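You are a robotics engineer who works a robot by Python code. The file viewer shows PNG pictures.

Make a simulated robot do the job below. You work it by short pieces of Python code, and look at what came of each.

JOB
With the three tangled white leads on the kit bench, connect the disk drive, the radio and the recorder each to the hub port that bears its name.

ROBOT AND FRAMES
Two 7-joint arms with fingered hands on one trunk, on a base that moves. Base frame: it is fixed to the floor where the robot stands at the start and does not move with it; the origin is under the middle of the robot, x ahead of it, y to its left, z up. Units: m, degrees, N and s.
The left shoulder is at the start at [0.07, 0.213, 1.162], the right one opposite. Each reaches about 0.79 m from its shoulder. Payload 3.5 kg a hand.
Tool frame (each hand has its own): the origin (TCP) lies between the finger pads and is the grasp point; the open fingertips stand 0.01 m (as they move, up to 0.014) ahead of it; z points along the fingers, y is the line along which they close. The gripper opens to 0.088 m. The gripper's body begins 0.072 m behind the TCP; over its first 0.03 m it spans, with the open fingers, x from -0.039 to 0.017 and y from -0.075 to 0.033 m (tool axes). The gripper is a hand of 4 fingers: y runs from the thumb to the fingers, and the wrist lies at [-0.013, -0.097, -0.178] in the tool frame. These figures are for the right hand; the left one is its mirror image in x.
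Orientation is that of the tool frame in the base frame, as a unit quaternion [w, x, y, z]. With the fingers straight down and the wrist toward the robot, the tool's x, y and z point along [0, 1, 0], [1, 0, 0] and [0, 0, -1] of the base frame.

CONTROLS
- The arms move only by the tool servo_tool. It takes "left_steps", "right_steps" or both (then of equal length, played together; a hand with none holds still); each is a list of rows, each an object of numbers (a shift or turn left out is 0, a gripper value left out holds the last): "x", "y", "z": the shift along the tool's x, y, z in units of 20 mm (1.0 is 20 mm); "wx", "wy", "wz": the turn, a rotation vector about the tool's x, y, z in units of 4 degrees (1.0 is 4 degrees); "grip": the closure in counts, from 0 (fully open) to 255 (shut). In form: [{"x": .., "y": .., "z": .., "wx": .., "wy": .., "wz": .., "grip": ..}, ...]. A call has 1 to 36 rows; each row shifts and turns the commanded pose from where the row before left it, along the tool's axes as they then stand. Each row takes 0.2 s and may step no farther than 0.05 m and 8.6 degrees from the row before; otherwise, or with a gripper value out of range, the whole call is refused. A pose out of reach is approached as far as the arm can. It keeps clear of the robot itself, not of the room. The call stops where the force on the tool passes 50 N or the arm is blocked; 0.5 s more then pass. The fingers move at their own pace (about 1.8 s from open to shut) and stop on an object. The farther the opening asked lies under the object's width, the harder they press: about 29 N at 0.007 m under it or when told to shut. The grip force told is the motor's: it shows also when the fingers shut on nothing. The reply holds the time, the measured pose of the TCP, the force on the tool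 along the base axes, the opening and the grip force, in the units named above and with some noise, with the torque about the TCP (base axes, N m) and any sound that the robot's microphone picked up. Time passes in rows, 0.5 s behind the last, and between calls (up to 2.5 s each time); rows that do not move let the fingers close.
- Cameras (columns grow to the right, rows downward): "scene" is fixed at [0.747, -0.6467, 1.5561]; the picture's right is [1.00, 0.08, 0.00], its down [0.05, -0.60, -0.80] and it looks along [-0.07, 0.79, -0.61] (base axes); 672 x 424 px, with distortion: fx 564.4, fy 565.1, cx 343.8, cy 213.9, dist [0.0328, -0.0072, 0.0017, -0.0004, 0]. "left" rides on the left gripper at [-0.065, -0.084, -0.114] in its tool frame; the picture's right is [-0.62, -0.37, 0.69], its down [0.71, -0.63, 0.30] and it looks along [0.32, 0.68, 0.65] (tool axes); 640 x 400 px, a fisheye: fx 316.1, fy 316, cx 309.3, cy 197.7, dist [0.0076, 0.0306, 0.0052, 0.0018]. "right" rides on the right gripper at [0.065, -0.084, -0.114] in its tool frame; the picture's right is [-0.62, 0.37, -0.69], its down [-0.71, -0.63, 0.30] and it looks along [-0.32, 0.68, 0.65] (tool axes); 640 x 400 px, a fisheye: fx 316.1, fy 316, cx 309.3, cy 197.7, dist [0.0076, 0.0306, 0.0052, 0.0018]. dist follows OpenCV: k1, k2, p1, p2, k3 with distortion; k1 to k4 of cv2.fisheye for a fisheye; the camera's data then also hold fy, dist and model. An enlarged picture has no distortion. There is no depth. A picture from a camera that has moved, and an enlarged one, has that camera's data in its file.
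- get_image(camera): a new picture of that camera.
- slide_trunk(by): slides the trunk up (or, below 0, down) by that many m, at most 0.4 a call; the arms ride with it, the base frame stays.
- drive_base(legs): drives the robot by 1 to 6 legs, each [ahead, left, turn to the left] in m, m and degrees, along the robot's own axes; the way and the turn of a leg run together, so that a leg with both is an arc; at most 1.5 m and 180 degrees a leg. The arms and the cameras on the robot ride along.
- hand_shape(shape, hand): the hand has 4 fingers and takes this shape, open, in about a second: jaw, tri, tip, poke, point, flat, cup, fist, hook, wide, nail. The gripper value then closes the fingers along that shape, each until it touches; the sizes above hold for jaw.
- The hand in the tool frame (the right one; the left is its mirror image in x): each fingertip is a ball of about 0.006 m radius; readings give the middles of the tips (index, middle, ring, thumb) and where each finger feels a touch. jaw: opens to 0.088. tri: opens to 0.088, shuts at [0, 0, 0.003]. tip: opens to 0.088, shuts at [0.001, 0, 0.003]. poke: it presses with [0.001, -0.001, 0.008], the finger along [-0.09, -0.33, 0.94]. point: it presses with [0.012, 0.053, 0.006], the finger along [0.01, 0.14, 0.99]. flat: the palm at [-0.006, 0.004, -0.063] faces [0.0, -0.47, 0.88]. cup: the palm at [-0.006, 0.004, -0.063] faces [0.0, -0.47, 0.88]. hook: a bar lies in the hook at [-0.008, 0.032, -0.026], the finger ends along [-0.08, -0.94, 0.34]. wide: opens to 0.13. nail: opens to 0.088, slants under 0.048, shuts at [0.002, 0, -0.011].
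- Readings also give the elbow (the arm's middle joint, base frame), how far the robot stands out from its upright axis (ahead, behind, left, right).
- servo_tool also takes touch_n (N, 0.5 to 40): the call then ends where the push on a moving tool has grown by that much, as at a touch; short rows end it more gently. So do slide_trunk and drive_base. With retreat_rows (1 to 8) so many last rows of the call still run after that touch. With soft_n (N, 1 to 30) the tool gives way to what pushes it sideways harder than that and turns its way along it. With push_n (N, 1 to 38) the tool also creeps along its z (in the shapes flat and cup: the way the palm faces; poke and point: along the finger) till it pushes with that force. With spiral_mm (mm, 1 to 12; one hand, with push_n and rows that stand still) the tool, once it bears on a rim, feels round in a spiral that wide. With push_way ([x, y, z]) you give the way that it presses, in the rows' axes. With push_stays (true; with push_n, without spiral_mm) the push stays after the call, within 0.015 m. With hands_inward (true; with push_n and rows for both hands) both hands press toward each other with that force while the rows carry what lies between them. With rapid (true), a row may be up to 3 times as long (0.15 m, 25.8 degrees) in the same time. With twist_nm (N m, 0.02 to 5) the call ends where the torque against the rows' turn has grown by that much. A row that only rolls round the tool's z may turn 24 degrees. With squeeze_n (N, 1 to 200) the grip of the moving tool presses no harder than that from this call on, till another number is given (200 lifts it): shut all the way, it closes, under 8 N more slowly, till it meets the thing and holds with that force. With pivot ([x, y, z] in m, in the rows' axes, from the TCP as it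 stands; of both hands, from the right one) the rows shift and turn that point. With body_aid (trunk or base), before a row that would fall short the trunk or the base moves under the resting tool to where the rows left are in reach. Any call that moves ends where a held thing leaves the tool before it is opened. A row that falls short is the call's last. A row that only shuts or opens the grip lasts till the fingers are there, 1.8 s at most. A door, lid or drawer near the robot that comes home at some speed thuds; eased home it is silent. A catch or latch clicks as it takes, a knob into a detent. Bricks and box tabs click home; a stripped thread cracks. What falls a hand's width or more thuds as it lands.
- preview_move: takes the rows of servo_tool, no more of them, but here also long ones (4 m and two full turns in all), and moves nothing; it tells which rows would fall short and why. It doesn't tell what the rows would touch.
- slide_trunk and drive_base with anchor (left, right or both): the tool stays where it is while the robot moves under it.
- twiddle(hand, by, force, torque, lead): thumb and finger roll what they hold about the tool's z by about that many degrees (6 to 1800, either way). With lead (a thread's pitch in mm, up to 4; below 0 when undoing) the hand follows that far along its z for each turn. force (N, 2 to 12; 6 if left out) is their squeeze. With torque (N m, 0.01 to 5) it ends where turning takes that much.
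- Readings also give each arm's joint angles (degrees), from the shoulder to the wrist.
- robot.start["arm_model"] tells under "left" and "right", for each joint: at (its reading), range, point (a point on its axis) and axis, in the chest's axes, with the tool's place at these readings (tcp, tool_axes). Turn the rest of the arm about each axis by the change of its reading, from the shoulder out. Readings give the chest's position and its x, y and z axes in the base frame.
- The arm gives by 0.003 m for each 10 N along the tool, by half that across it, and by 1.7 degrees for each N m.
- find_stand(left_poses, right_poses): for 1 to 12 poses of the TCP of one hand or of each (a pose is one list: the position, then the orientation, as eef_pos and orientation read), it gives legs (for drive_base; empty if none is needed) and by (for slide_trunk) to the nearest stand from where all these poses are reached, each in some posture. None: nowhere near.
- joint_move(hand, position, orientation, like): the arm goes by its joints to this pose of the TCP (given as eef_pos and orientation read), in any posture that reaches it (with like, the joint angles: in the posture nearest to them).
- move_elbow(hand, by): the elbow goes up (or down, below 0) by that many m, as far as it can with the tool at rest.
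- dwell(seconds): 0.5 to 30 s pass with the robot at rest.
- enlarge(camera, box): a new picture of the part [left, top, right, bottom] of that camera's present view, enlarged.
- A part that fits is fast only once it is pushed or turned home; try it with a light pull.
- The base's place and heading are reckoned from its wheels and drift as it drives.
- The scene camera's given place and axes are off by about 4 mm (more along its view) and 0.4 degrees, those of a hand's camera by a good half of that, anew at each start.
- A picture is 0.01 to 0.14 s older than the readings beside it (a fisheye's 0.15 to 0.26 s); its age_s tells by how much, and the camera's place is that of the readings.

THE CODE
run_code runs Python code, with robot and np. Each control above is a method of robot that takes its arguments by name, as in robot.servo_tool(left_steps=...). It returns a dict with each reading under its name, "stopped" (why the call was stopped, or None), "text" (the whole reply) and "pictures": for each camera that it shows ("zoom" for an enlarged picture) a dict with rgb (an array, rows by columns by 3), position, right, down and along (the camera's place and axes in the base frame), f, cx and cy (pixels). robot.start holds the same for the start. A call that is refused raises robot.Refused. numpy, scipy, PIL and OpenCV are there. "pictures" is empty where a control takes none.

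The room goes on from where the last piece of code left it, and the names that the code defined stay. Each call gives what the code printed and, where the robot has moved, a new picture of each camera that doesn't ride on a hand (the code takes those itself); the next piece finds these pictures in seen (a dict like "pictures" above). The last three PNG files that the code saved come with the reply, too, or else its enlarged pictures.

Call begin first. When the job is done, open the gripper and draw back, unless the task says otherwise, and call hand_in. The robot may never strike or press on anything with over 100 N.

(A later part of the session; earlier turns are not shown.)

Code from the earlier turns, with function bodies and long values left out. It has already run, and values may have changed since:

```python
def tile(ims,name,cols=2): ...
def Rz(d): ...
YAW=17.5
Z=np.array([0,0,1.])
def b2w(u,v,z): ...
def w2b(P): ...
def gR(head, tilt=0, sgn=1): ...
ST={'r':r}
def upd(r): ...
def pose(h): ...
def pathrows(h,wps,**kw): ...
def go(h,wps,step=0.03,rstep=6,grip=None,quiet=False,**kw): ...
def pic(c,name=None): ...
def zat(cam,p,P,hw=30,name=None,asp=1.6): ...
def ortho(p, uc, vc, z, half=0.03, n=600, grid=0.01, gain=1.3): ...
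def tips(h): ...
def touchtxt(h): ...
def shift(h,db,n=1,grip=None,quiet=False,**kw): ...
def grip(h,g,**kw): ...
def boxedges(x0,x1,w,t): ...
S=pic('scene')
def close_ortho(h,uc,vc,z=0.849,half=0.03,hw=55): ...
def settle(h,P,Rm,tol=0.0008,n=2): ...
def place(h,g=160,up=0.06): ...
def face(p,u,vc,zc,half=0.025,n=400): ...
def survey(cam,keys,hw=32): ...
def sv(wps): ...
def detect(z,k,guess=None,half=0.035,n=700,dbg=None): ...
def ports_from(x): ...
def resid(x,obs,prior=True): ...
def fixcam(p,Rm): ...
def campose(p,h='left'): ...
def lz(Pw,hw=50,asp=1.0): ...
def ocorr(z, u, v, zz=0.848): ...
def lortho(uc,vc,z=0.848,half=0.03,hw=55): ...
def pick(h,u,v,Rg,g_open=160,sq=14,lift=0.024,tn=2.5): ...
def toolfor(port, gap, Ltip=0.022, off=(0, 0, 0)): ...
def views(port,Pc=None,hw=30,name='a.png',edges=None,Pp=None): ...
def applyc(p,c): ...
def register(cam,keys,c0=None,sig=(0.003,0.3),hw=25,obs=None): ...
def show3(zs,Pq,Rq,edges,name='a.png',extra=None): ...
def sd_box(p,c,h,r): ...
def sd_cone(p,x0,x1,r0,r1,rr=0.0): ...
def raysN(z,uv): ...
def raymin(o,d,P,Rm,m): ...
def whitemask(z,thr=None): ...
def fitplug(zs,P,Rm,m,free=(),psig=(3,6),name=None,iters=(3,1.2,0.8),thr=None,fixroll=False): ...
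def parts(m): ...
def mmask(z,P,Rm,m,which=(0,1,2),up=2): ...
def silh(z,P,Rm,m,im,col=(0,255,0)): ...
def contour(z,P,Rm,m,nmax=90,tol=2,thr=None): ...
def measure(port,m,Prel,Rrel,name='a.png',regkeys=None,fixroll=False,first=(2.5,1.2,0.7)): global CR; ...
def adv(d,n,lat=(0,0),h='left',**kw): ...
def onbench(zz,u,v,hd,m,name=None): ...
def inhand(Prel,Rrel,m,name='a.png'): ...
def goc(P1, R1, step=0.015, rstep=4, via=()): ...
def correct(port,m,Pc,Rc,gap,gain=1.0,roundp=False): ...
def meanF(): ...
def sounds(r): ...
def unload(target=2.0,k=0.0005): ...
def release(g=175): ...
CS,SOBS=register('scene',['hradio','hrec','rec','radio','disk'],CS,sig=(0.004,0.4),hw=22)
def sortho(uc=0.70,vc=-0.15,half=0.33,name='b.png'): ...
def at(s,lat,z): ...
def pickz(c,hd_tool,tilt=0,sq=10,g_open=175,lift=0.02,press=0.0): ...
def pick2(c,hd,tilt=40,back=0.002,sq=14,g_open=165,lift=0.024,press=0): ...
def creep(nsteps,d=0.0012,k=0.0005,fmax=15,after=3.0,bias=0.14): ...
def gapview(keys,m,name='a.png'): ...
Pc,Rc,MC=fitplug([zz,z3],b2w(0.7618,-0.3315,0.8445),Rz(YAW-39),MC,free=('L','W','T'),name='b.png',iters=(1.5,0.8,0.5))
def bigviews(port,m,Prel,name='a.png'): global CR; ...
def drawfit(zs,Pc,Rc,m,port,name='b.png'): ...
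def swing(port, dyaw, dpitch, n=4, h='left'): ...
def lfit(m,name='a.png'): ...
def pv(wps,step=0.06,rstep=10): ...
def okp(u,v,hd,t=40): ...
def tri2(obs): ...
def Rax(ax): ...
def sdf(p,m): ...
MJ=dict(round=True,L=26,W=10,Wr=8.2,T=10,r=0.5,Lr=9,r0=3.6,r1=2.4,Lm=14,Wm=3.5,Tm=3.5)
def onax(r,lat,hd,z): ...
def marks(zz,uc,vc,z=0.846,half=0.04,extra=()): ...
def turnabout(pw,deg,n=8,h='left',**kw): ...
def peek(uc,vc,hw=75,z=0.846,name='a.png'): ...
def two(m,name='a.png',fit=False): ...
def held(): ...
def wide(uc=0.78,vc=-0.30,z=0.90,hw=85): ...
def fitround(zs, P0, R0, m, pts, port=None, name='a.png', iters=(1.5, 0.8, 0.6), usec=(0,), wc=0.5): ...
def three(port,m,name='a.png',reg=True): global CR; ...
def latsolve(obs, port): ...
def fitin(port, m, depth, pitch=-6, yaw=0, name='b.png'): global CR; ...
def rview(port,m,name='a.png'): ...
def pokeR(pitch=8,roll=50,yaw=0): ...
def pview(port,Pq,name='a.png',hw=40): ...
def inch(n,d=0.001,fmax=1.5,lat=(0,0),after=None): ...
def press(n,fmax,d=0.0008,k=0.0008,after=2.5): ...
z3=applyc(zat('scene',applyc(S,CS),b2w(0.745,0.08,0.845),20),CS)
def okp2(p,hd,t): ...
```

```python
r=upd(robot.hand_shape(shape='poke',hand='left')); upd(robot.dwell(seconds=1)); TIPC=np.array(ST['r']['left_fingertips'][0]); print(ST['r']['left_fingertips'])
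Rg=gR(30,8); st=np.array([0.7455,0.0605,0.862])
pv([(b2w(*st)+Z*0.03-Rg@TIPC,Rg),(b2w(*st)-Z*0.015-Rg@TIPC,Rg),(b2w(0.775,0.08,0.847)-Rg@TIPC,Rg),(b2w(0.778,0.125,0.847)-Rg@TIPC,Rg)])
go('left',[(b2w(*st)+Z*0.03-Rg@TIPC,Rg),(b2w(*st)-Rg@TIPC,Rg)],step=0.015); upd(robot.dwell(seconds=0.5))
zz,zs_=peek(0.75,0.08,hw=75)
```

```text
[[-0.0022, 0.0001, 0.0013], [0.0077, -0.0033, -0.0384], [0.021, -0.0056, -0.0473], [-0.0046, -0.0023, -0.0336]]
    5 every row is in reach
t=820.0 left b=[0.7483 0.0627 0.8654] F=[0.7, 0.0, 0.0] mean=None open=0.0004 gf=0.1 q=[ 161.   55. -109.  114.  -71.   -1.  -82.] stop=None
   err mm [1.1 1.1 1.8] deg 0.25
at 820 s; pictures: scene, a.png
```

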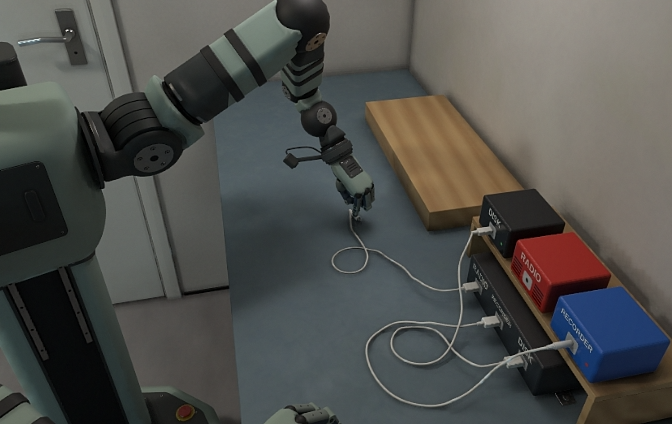

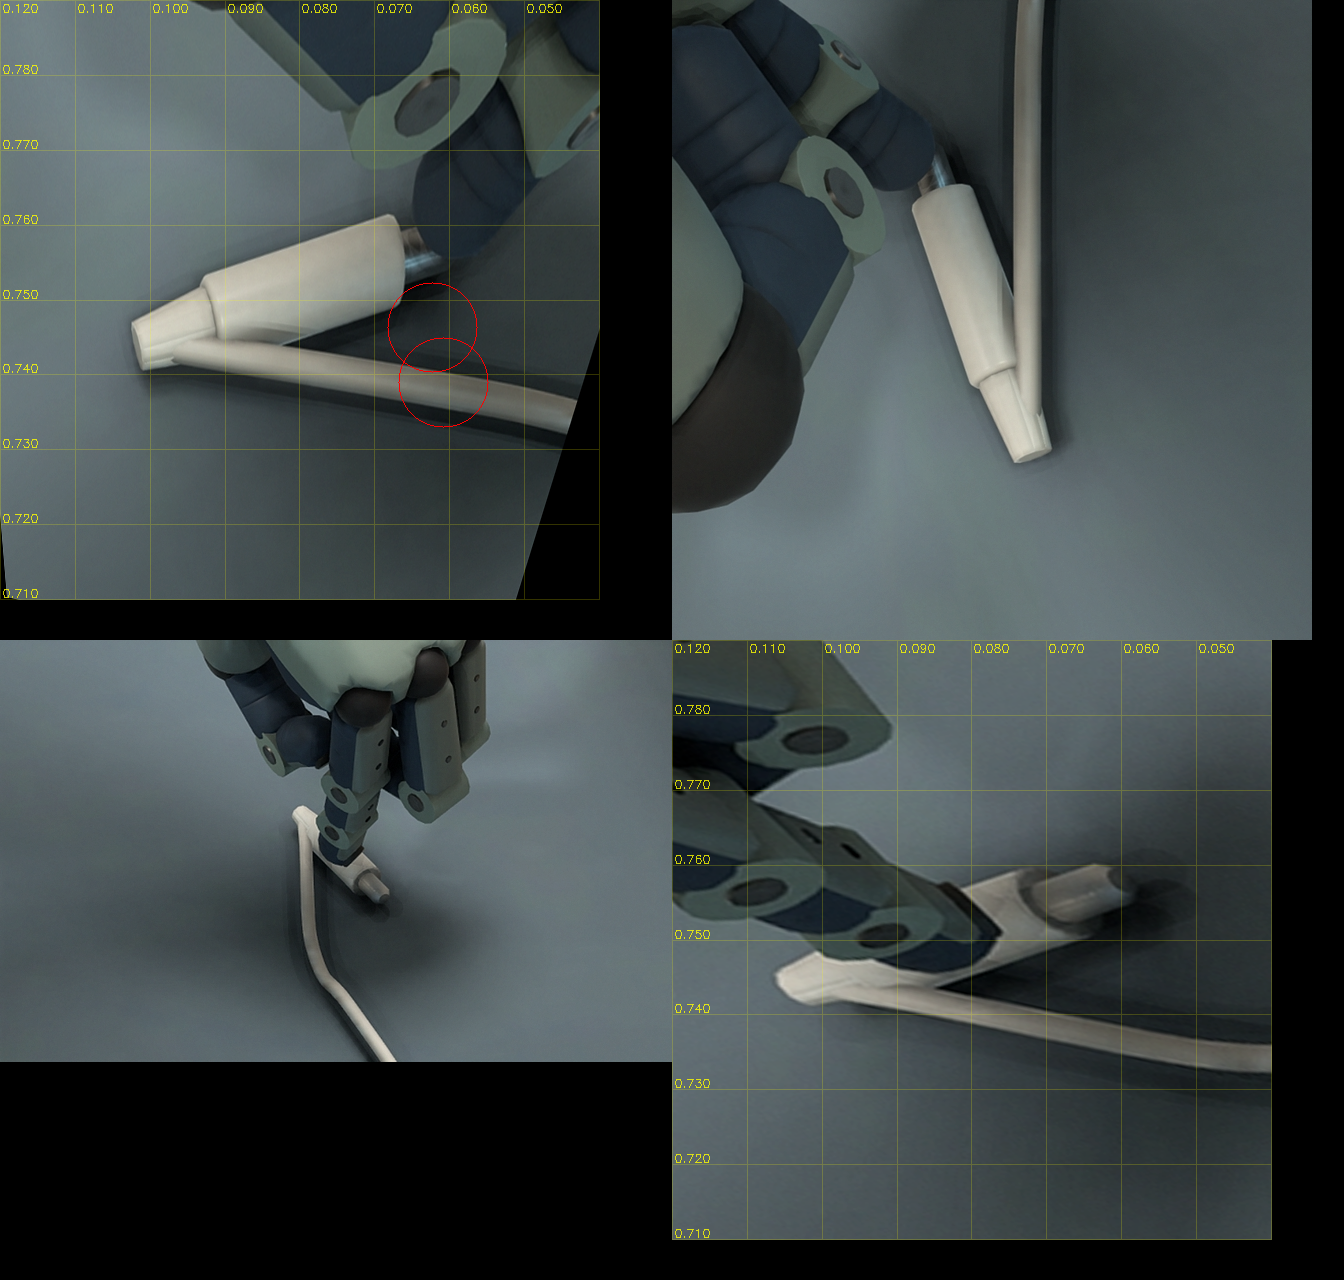

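```python
shift('left',(-0.001,-0.002,-0.008),n=4,quiet=True)
shift('left',(0,0,-0.012),n=12,touch_n=2.0); print(tips('left')[0],touchtxt('left'))
shift('left',(0,0,0.0012),n=1,quiet=True); t0=tips('left')[0]; P0_,Rg=pose('left'); print(t0)
piv=np.array([0.7445,0.098,0])
def arc(a0,a1,r0,r1,n):
    wps=[]
    for s in np.linspace(0,1,n)[1:]:
        q=onax(r0+(r1-r0)*min(1,s*3),0,a0+(a1-a0)*s,t0[2]); wps.append((P0_+b2w(*(q-t0)),Rg))
    go('left',wps,step=0.004,touch_n=4)
arc(-89,-20,0.038,0.033,10)
upd(robot.dwell(seconds=0.5)); zz,zs_=peek(0.76,0.09,hw=75)
```

```text
t=824.1 left b=[0.7482 0.0596 0.8504] F=[-0.3, -0.6, 0.2] mean=None open=0.0004 gf=0.1 q=[ 157.   58. -106.  113.  -73.    2.  -81.] stop=stopped in row 10 (left hand): the force on the tool changed by as much as was asked; the commanded pose now lies on the row's line, as far along as the tool got
[0.7466 0.0595 0.8481] []
[0.7454 0.0594 0.8485]
t=828.7 left b=[0.7768 0.0887 0.8509] F=[0.4, -0.1, 0.7] mean=None open=0.0004 gf=0.2 q=[ 158.   62. -109.  102.  -75.   -0.  -75.] stop=None
   err mm [-0.6  1.5  0.2] deg 0.0
at 830 s; pictures: scene, a.png
```

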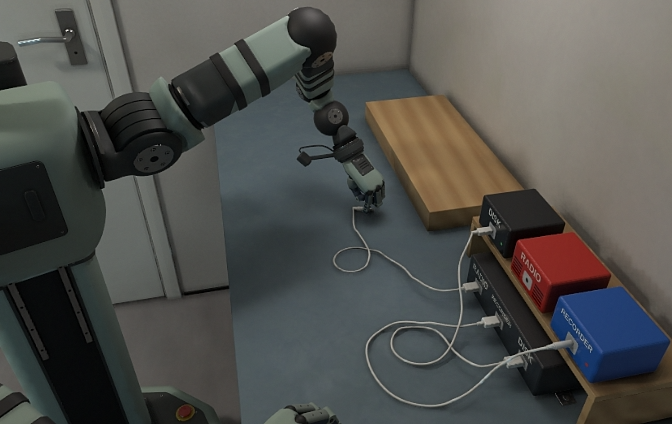

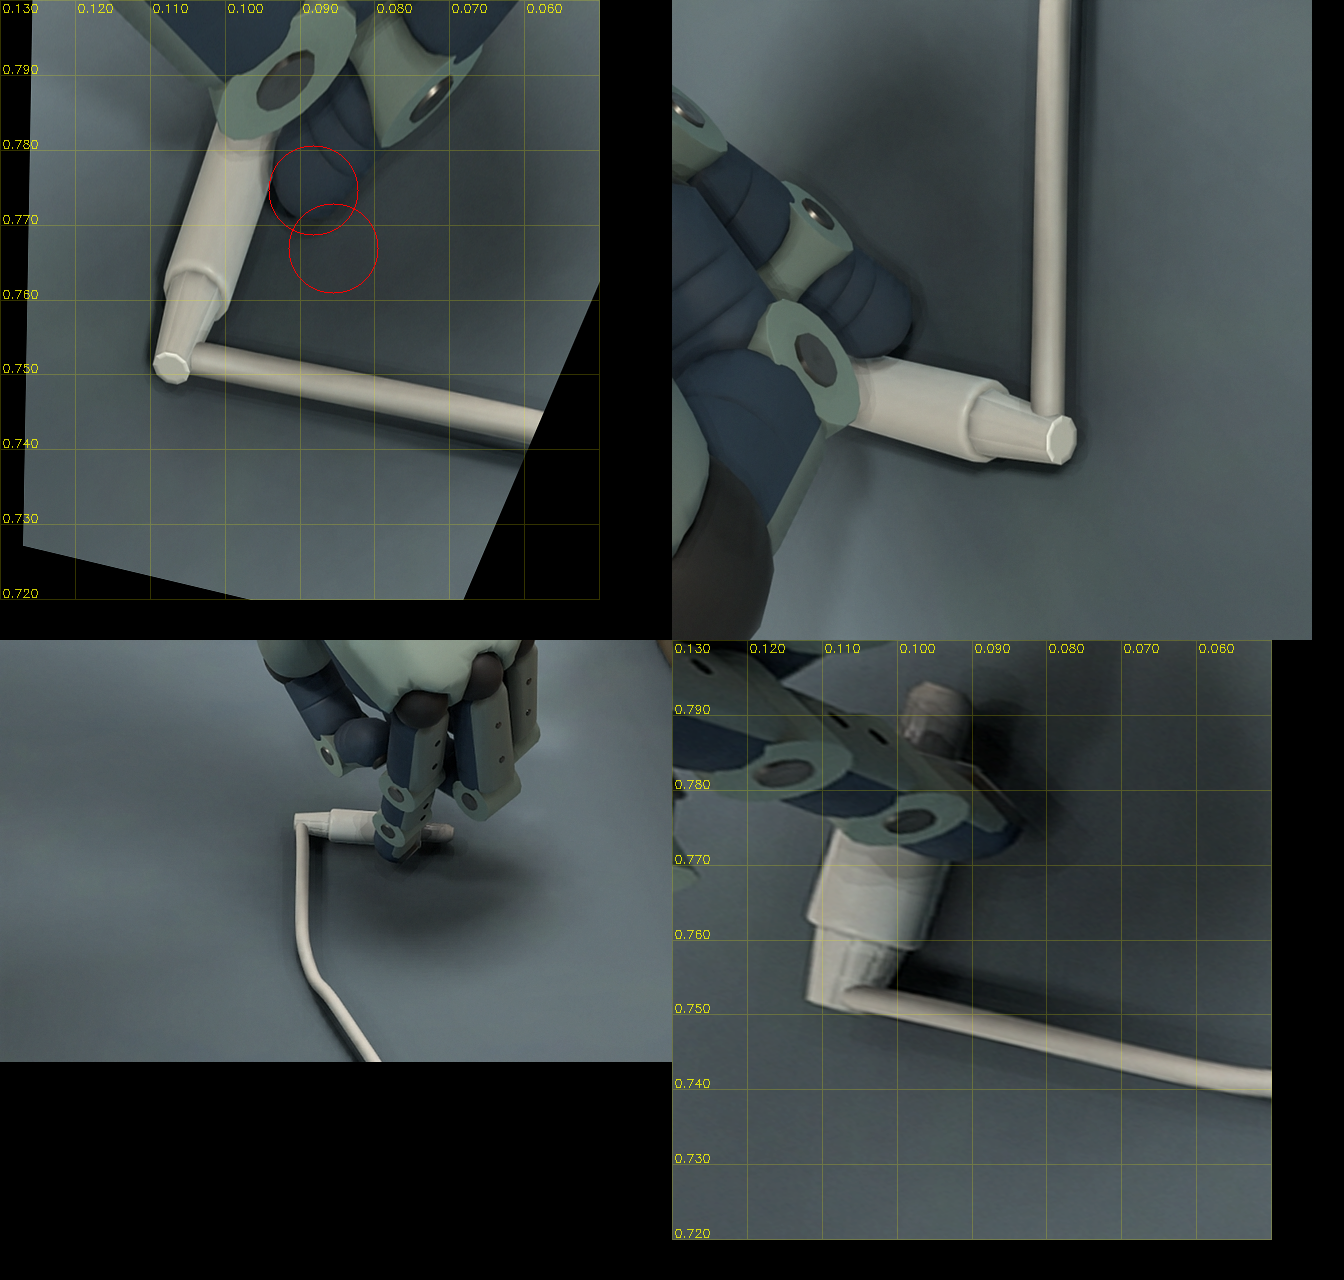

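```python
piv=np.array([0.753,0.106,0]); t0=tips('left')[0]; P0_,Rg=pose('left'); print(t0)
go('left',[(P0_+b2w(*(onax(0.036,0,-36,t0[2])-t0)),Rg)],step=0.004,touch_n=4,quiet=True)
piv=np.array([0.753,0.108,0])
arc(-36,34,0.036,0.036,10)
shift('left',(0.003,-0.004,0.025),n=4)
upd(robot.dwell(seconds=0.5)); zz,zs_=peek(0.765,0.12,hw=75)
```

```text
[0.775  0.088  0.8487]
t=834.3 left b=[0.7863 0.1288 0.85  ] F=[1.0, -0.1, 0.4] mean=None open=0.0004 gf=0.1 q=[ 162.   68. -119.   90.  -81.   -0.  -70.] stop=None
   err mm [ 1.6  0.1 -0.9] deg 0.0
t=835.6 left b=[0.7885 0.1241 0.8745] F=[0.0, 0.3, -0.5] mean=None open=0.0004 gf=0.0 q=[ 160.   65. -119.   92.  -83.   -2.  -68.] stop=None
at 836 s; pictures: scene, a.png
```

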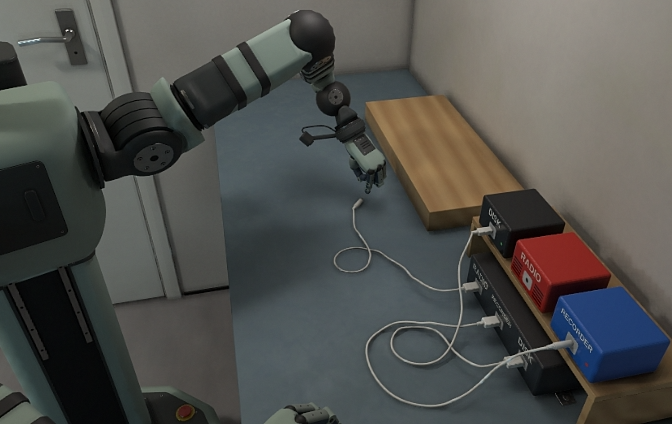

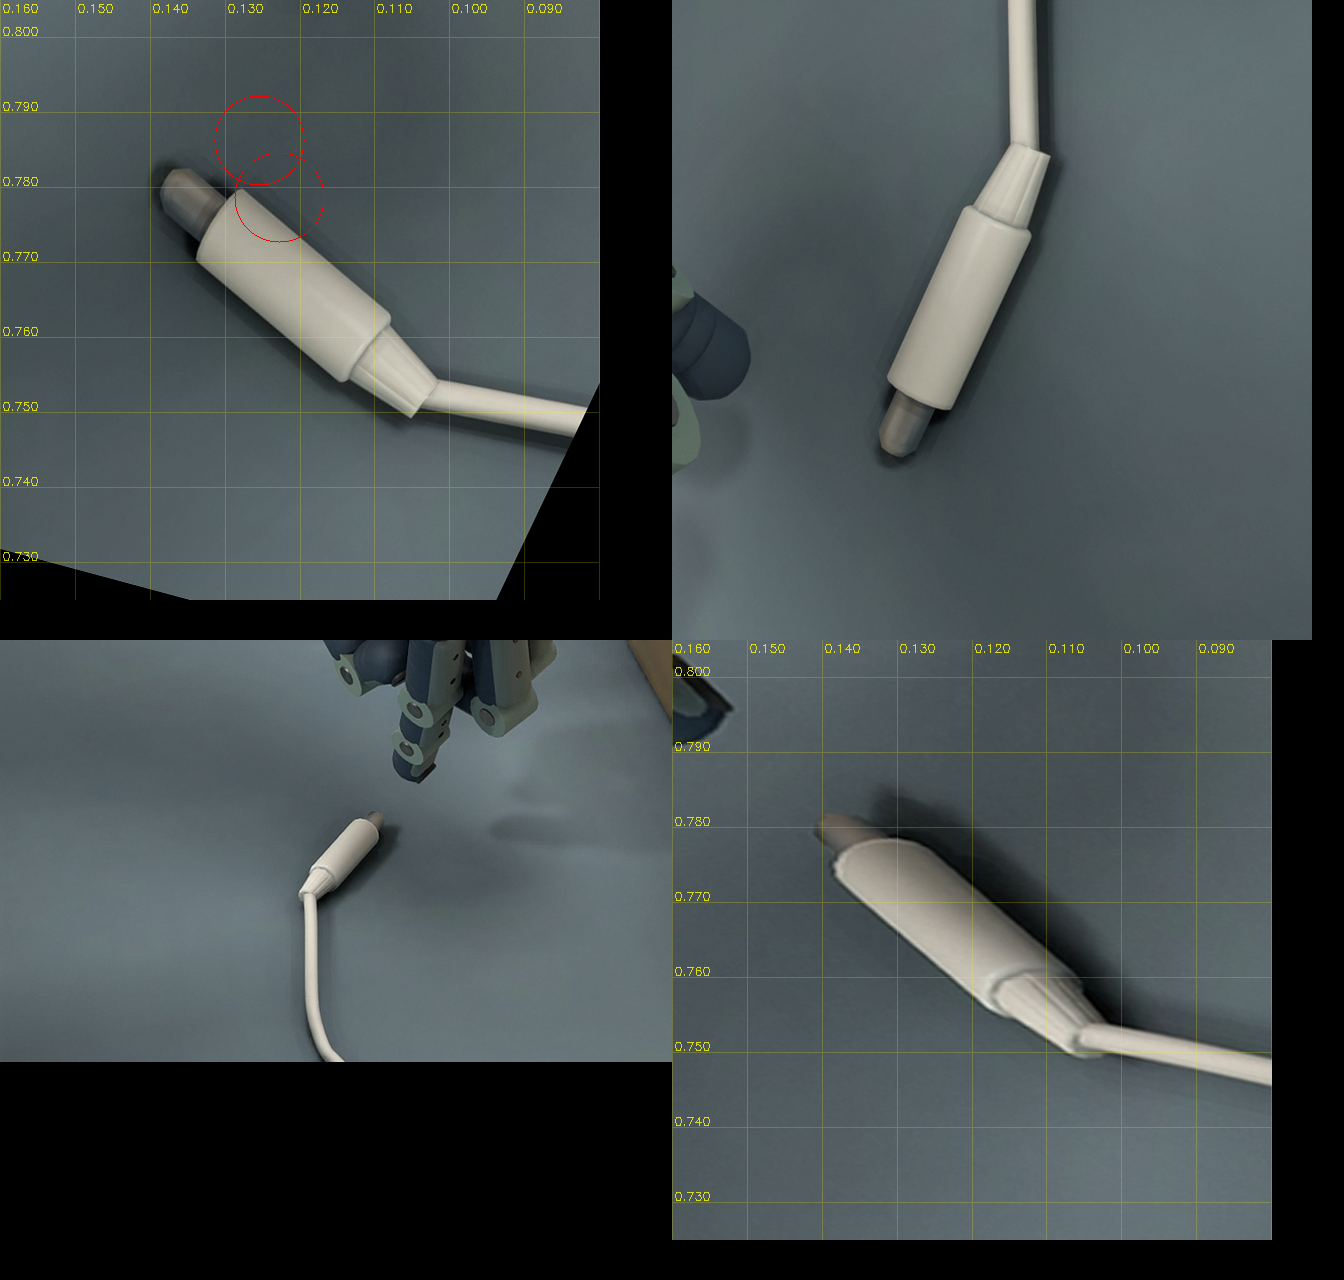

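```python
MB=dict(round=True,L=26,W=9.6,Wr=9.6,T=9.6,r=0.5,Lr=9,r0=3.8,r1=2.4,Lm=9.5,Wm=5.5,Tm=5.5)
Xr,e1=tri2([(zz,(360,149)),(zs_,(307,255))]); Xt,e2=tri2([(zz,(222,455)),(zs_,(378,175))]); print(w2b(Xr),e1,w2b(Xt),e2,np.linalg.norm(Xt-Xr)*1000)
ax=(Xt-Xr)/np.linalg.norm(Xt-Xr)
Pc,Rc=fitround([zz,zs_],Xr+ax*0.022,Rax(ax),MB,[],None,name='a.png',usec=(0,1))
cB=w2b(Pc); a=Rz(YAW).T@Rc[:,0]; hdB=np.degrees(np.arctan2(a[1],a[0]))
go('left',[(b2w(0.775,0.115,0.91),gR(45,25))],step=0.02)
r=upd(robot.hand_shape(shape='tip',hand='left')); grip('left',190)
pv([(b2w(cB[0],cB[1],0.885),gR(hdB,40)),(b2w(cB[0],cB[1],0.848)-Rz(YAW+hdB)[:,0]*0.004,gR(hdB,40))])
```

```text
[0.7514 0.1037 0.8466] [0.2 0.2] [0.7804 0.1384 0.8461] [0.07 0.07] 45.254308833690054
plug [0.7662 0.121  0.8464] yaw 49.6 pitch(down+) 0.2 res []
t=837.4 left b=[0.7734 0.116  0.9113] F=[-0.3, -0.2, -0.4] mean=None open=0.0004 gf=0.0 q=[ 153.   50. -112.  123.  -74.   20.  -82.] stop=None
   err mm [-1.6  1.   1.3] deg 0.31
t=840.8 left b=[0.7732 0.116  0.9113] F=[0.4, 0.6, 1.5] mean=[-0.12, 0.03, 0.07] open=0.0228 gf=0.1 q=[ 153.   50. -112.  123.  -74.   20.  -82.] stop=None
[[-0.0008, 0.0168, 0.0031], [0.0064, -0.0031, -0.0406], [0.021, -0.0056, -0.0473], [0.0002, -0.0184, 0.0029]] []
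    3 every row is in reach
at 841 s; pictures: scene, a.png
```

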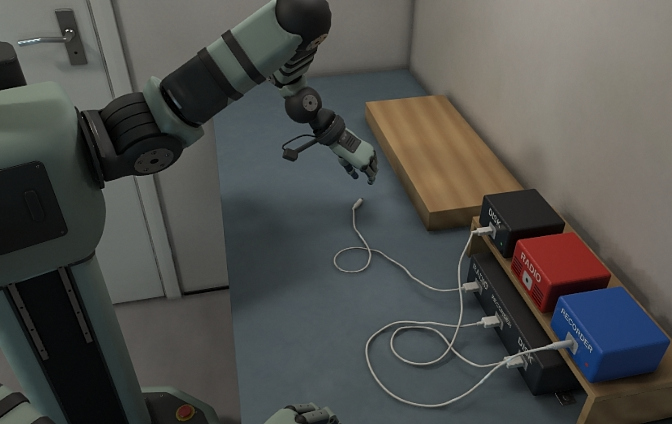

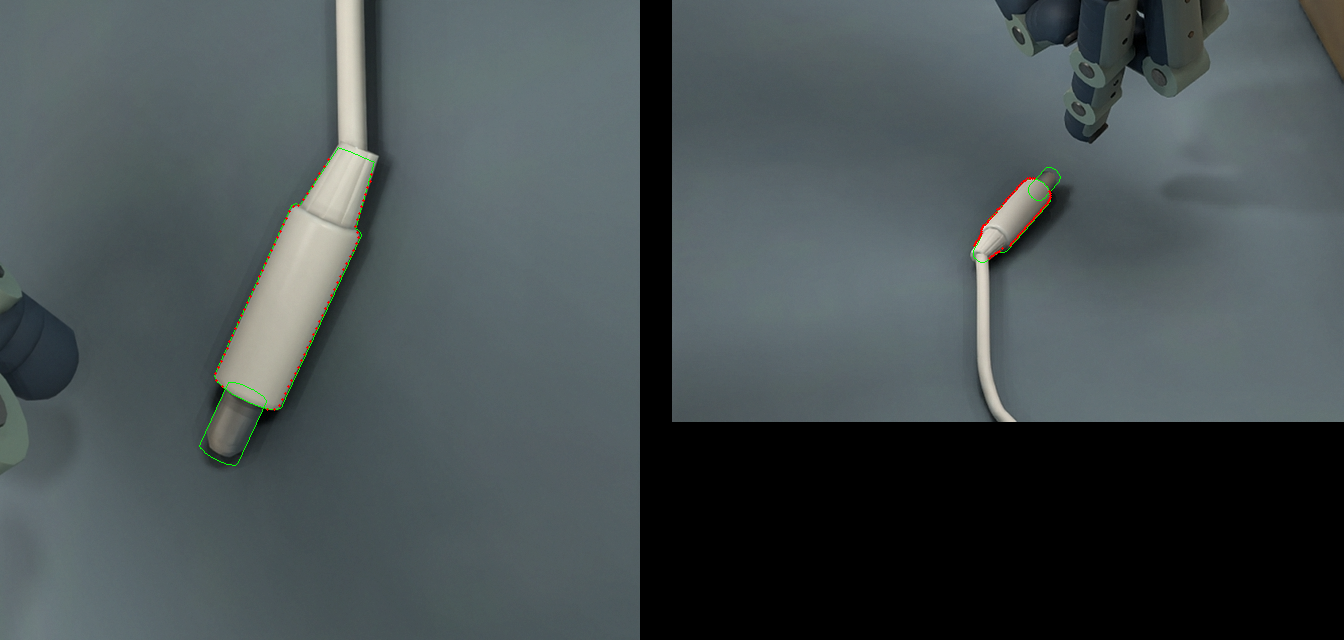

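```python
MB.update(Lm=8.7)
d=Rz(hdB)[:,0]; Rg=gR(hdB,40)
cp=np.array(cB)-d*0.0175   # pinch point on the relief
t=cp-d*0.0019
go('left',[(b2w(t[0],t[1],0.885),Rg)],grip=200,quiet=True)
go('left',[(b2w(t[0],t[1],0.860),Rg)],step=0.008); upd(robot.dwell(seconds=0.5))
zz=lz(b2w(*cB),55); P,Rm=zz['tool']
Pc,Rc,_=fitplug([zz],b2w(*cB),Rz(YAW+hdB),MB,iters=(2,1,0.6),psig=(2,1),fixroll=True,name='b.png')
o=zz['position']; Pc=o+(Pc-o)*(0.8464-o[2])/(Pc[2]-o[2]); print(w2b(Pc),cB)
e=w2b(Pc-Rz(YAW+hdB)[:,0]*0.0175-(P+Rm@np.array([0,-0.0005,0.003]))); print('err',e*1000, 'along,left',(Rz(hdB).T@e)[:2]*1000)
zz,zs_=peek(0.76,0.112,hw=60)
```

```text
t=843.0 left b=[0.7532 0.1079 0.8586] F=[-0.8, -0.3, -0.8] mean=None open=0.0208 gf=0.0 q=[ 158.   60. -102.  133.  -73.   48. -107.] stop=None
   err mm [-0.4  1.7 -1.4] deg 0.31
plug [0.7676 0.1208 0.8451] yaw,pitch(down+),roll [50.   0.6  0. ] {}
[0.7642 0.1197 0.8464] [0.7662 0.121  0.8464]
err [ -1.473   -3.7265 -10.5165] along,left [-3.7931 -1.2921]
at 844 s; pictures: scene, b.png, a.png
```

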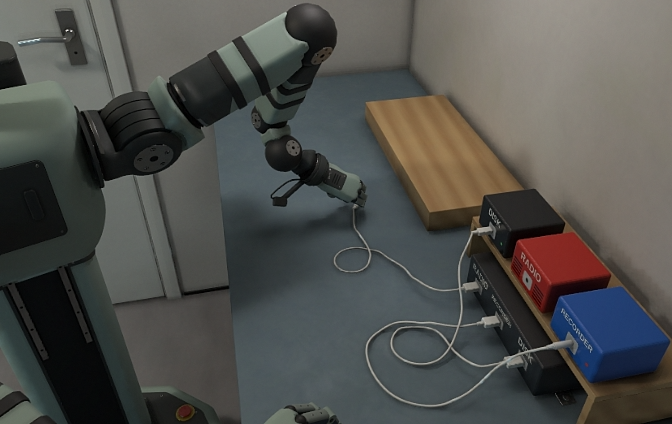

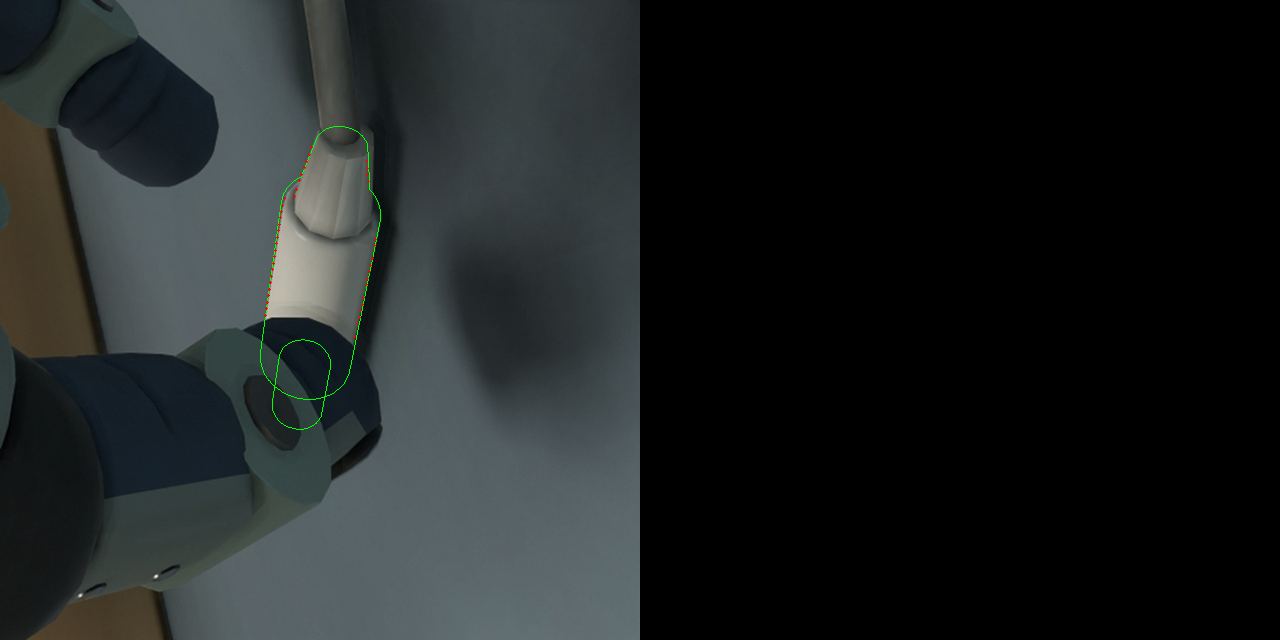

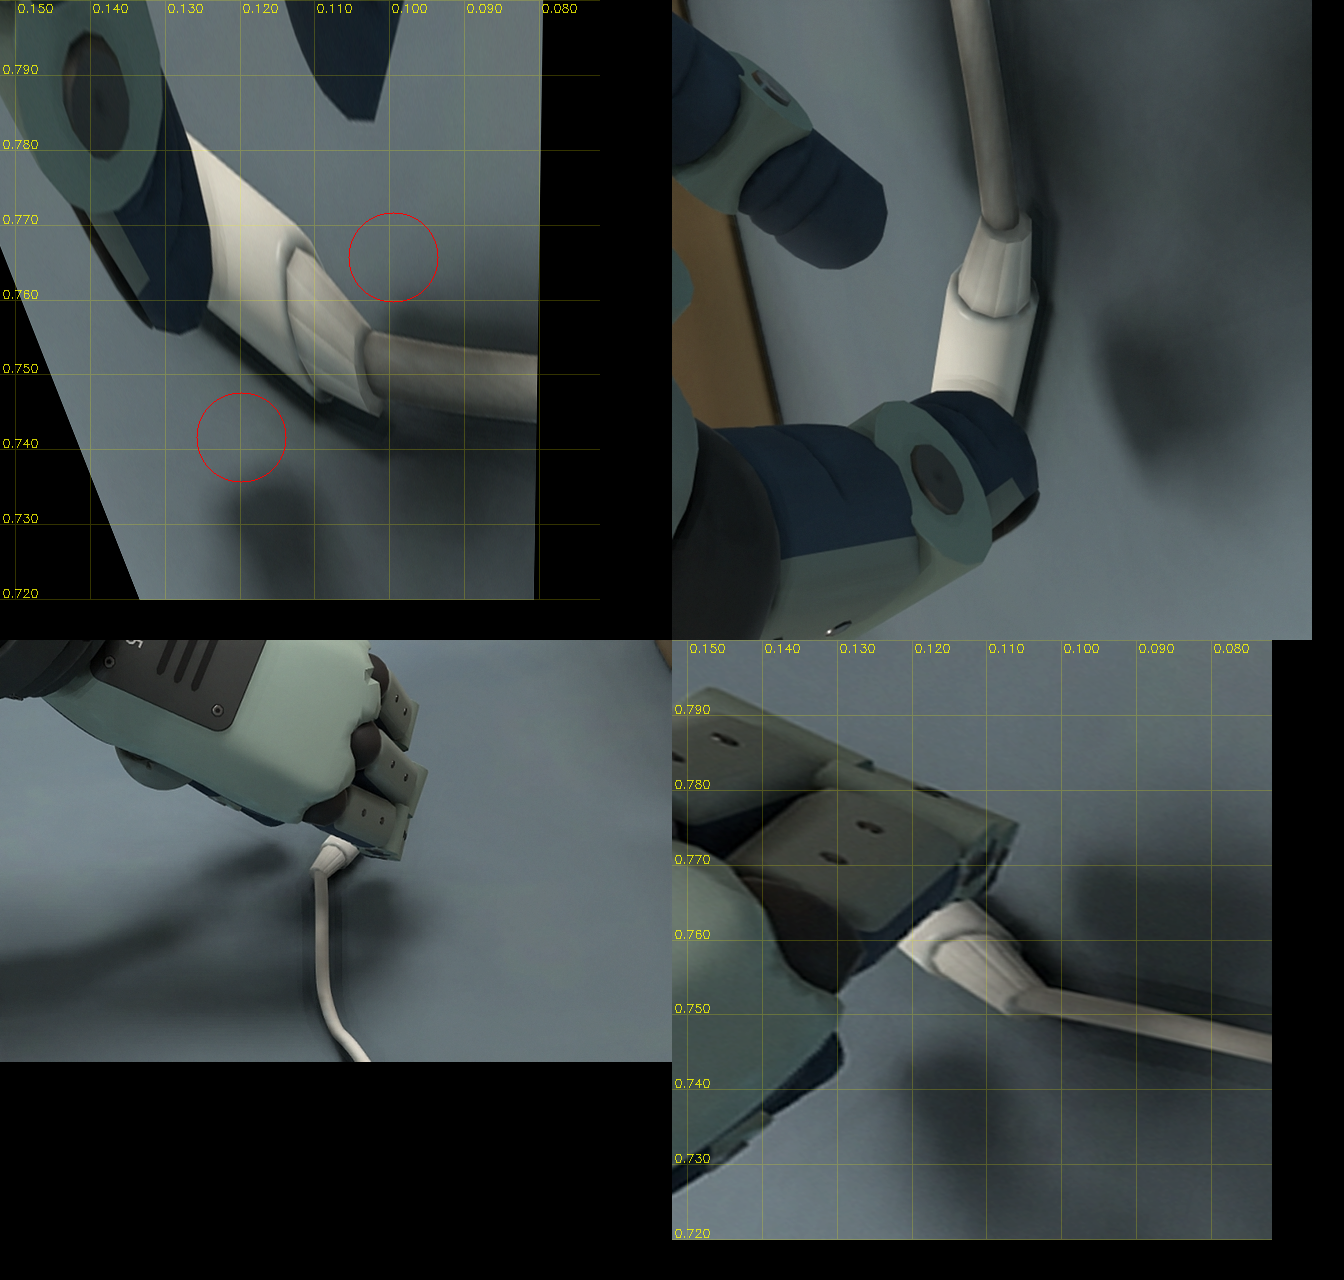

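```python
shift('left',Rz(hdB)@np.array([-0.002,-0.0017,-0.004]),n=3,quiet=True)
grip('left',212)
shift('left',(0,0,-0.008),n=8,touch_n=2.5); print(tips('left')[[0,3]],touchtxt('left'))
Pk,Rk=campose(pic('left'),'left'); print(w2b(Pk))
grip('left',255,squeeze_n=3); upd(robot.dwell(seconds=0.6)); held(); print(meanF())
Prel=Rk.T@(b2w(*cB)-Pk); Rrel=Rk.T@Rz(YAW+hdB); print(Prel)
z1,z3=two(MB)
```

```text
t=845.6 left b=[0.7533 0.105  0.8563] F=[-0.4, 0.4, 0.2] mean=[-0.02, 0.19, 0.13] open=0.0156 gf=0.0 q=[ 156.   61. -100.  132.  -73.   49. -107.] stop=None
[[-0.0003, 0.0114, 0.0029], [0.0067, -0.003, -0.04], [0.021, -0.0056, -0.0473], [0.001, -0.0145, 0.002]] []
t=847.9 left b=[0.7548 0.1039 0.8485] F=[0.6, -0.5, 1.1] mean=None open=0.0149 gf=0.0 q=[ 156.   62.  -99.  132.  -72.   50. -107.] stop=stopped in row 8 (left hand): the force on the tool changed by as much as was asked; the commanded pose now lies on the row's line, as far along as the tool got
[[0.7666 0.0984 0.8453]
 [0.745  0.1149 0.8476]] ['left_touch: [[-0.0025, 0.0149, 0.0108], -, -, -]']
[0.7547 0.105  0.8494]
t=849.5 left b=[0.7546 0.1038 0.8489] F=[1.0, -0.4, 2.3] mean=[0.29, 0.12, 1.15] open=0.0 gf=2.8 q=[ 156.   62.  -99.  132.  -72.   50. -107.] stop=None
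[[-0.0006, 0.0053, 0.0039], [0.0063, -0.0028, -0.044], [0.0212, -0.0058, -0.0497], [0.0003, -0.009, 0.002]] ['left_touch: [[-0.002, 0.0026, 0.0058], -, -, [-0.0014, -0.0053, 0.0052]]']
  tips [-0.0006, 0.0053, 0.0039] [0.0003, -0.009, 0.002] ['left_touch: [[-0.0013, 0.0027, 0.0056], -, -, [-0.0008, -0.0043, 0.0046]]']
[ 0.4004 -0.7564  1.47  ]
[ 0.0132 -0.0015  0.0149]
at 850 s; pictures: scene, a.png
```

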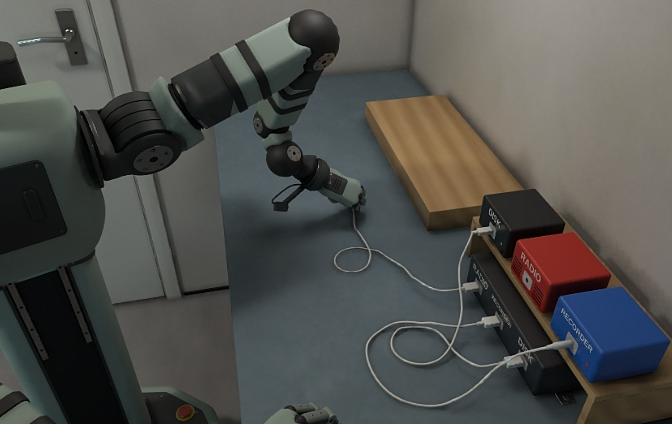

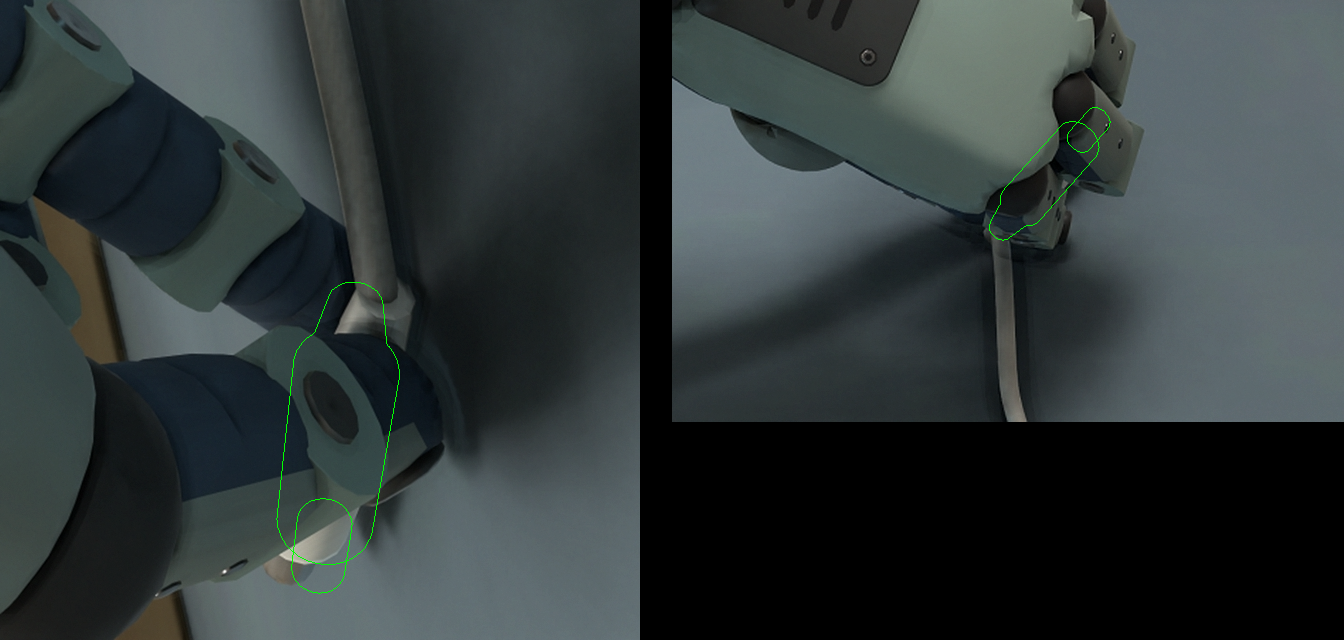

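```python
for i in range(2):
    shift('left',(0,0,0.007),n=3,quiet=True); held()
upd(robot.dwell(seconds=1.0)); held()
z1,z3=two(MB)
```

```text
tips [-0.0027, 0.0046, 0.0045] [0.0003, -0.0088, 0.0031] ['left_touch: [[-0.002, 0.0014, 0.0051], -, -, [-0.0005, -0.0054, 0.005]]']
  tips [-0.0021, 0.0021, 0.0031] [-0.0004, -0.0067, 0.0017] []
  tips [-0.0021, 0.0021, 0.0031] [-0.0004, -0.0067, 0.0017] []
at 854 s; pictures: scene, a.png
```

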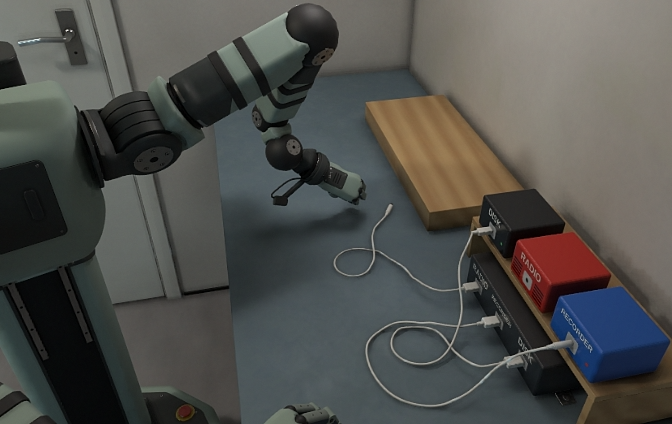

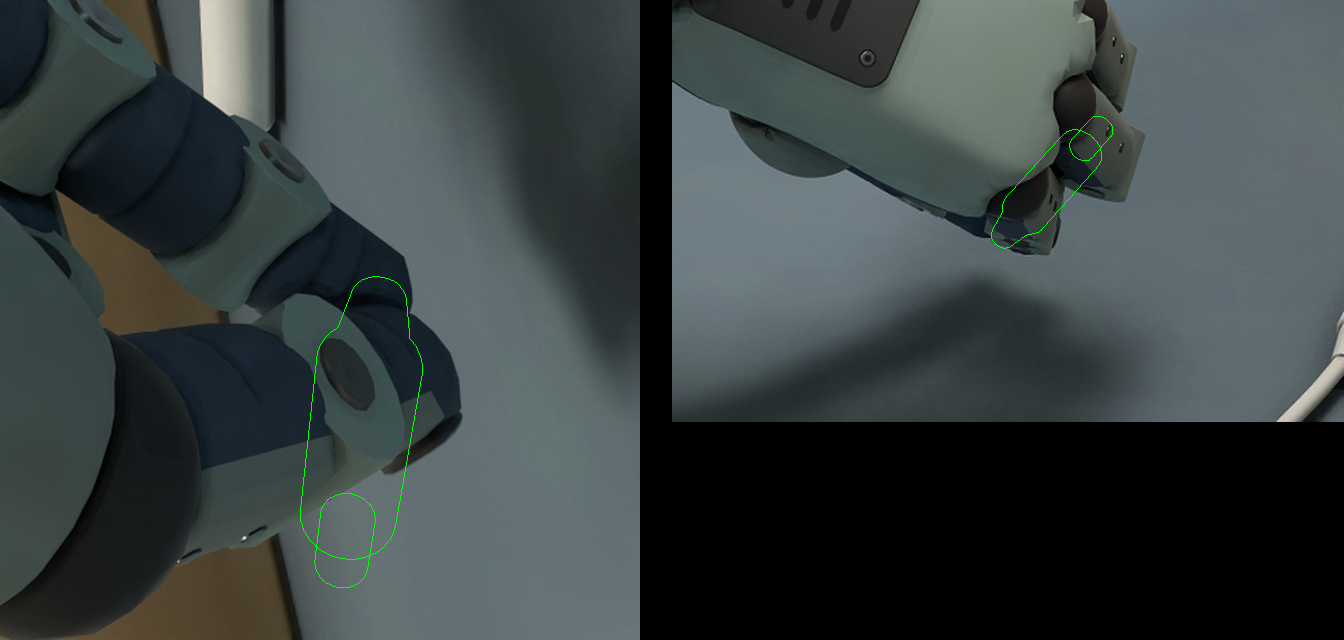

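```python
grip('left',200); go('left',[(b2w(0.785,0.075,0.90),gR(45,35))],step=0.015); upd(robot.dwell(seconds=0.5))
sortho(0.76,-0.0,0.16,'b.png')
zz,zs_=peek(0.815,0.08,hw=70)
```

```text
t=855.3 left b=[0.7544 0.1032 0.8649] F=[0.1, 0.0, 0.3] mean=[0.04, -0.17, 0.03] open=0.0189 gf=0.0 q=[ 155.   59. -100.  134.  -73.   48. -106.] stop=None
[[0.0004, 0.0153, 0.0027], [0.0065, -0.0026, -0.0399], [0.0203, -0.0065, -0.0462], [-0.0001, -0.0165, 0.0032]] []
t=856.6 left b=[0.7842 0.0752 0.8993] F=[-0.3, 0.8, -0.8] mean=None open=0.0189 gf=0.0 q=[150.  46. -97. 130. -64.  36. -88.] stop=None
   err mm [-0.8  0.2 -0.7] deg 0.41
at 857 s; pictures: scene, b.png, a.png
```

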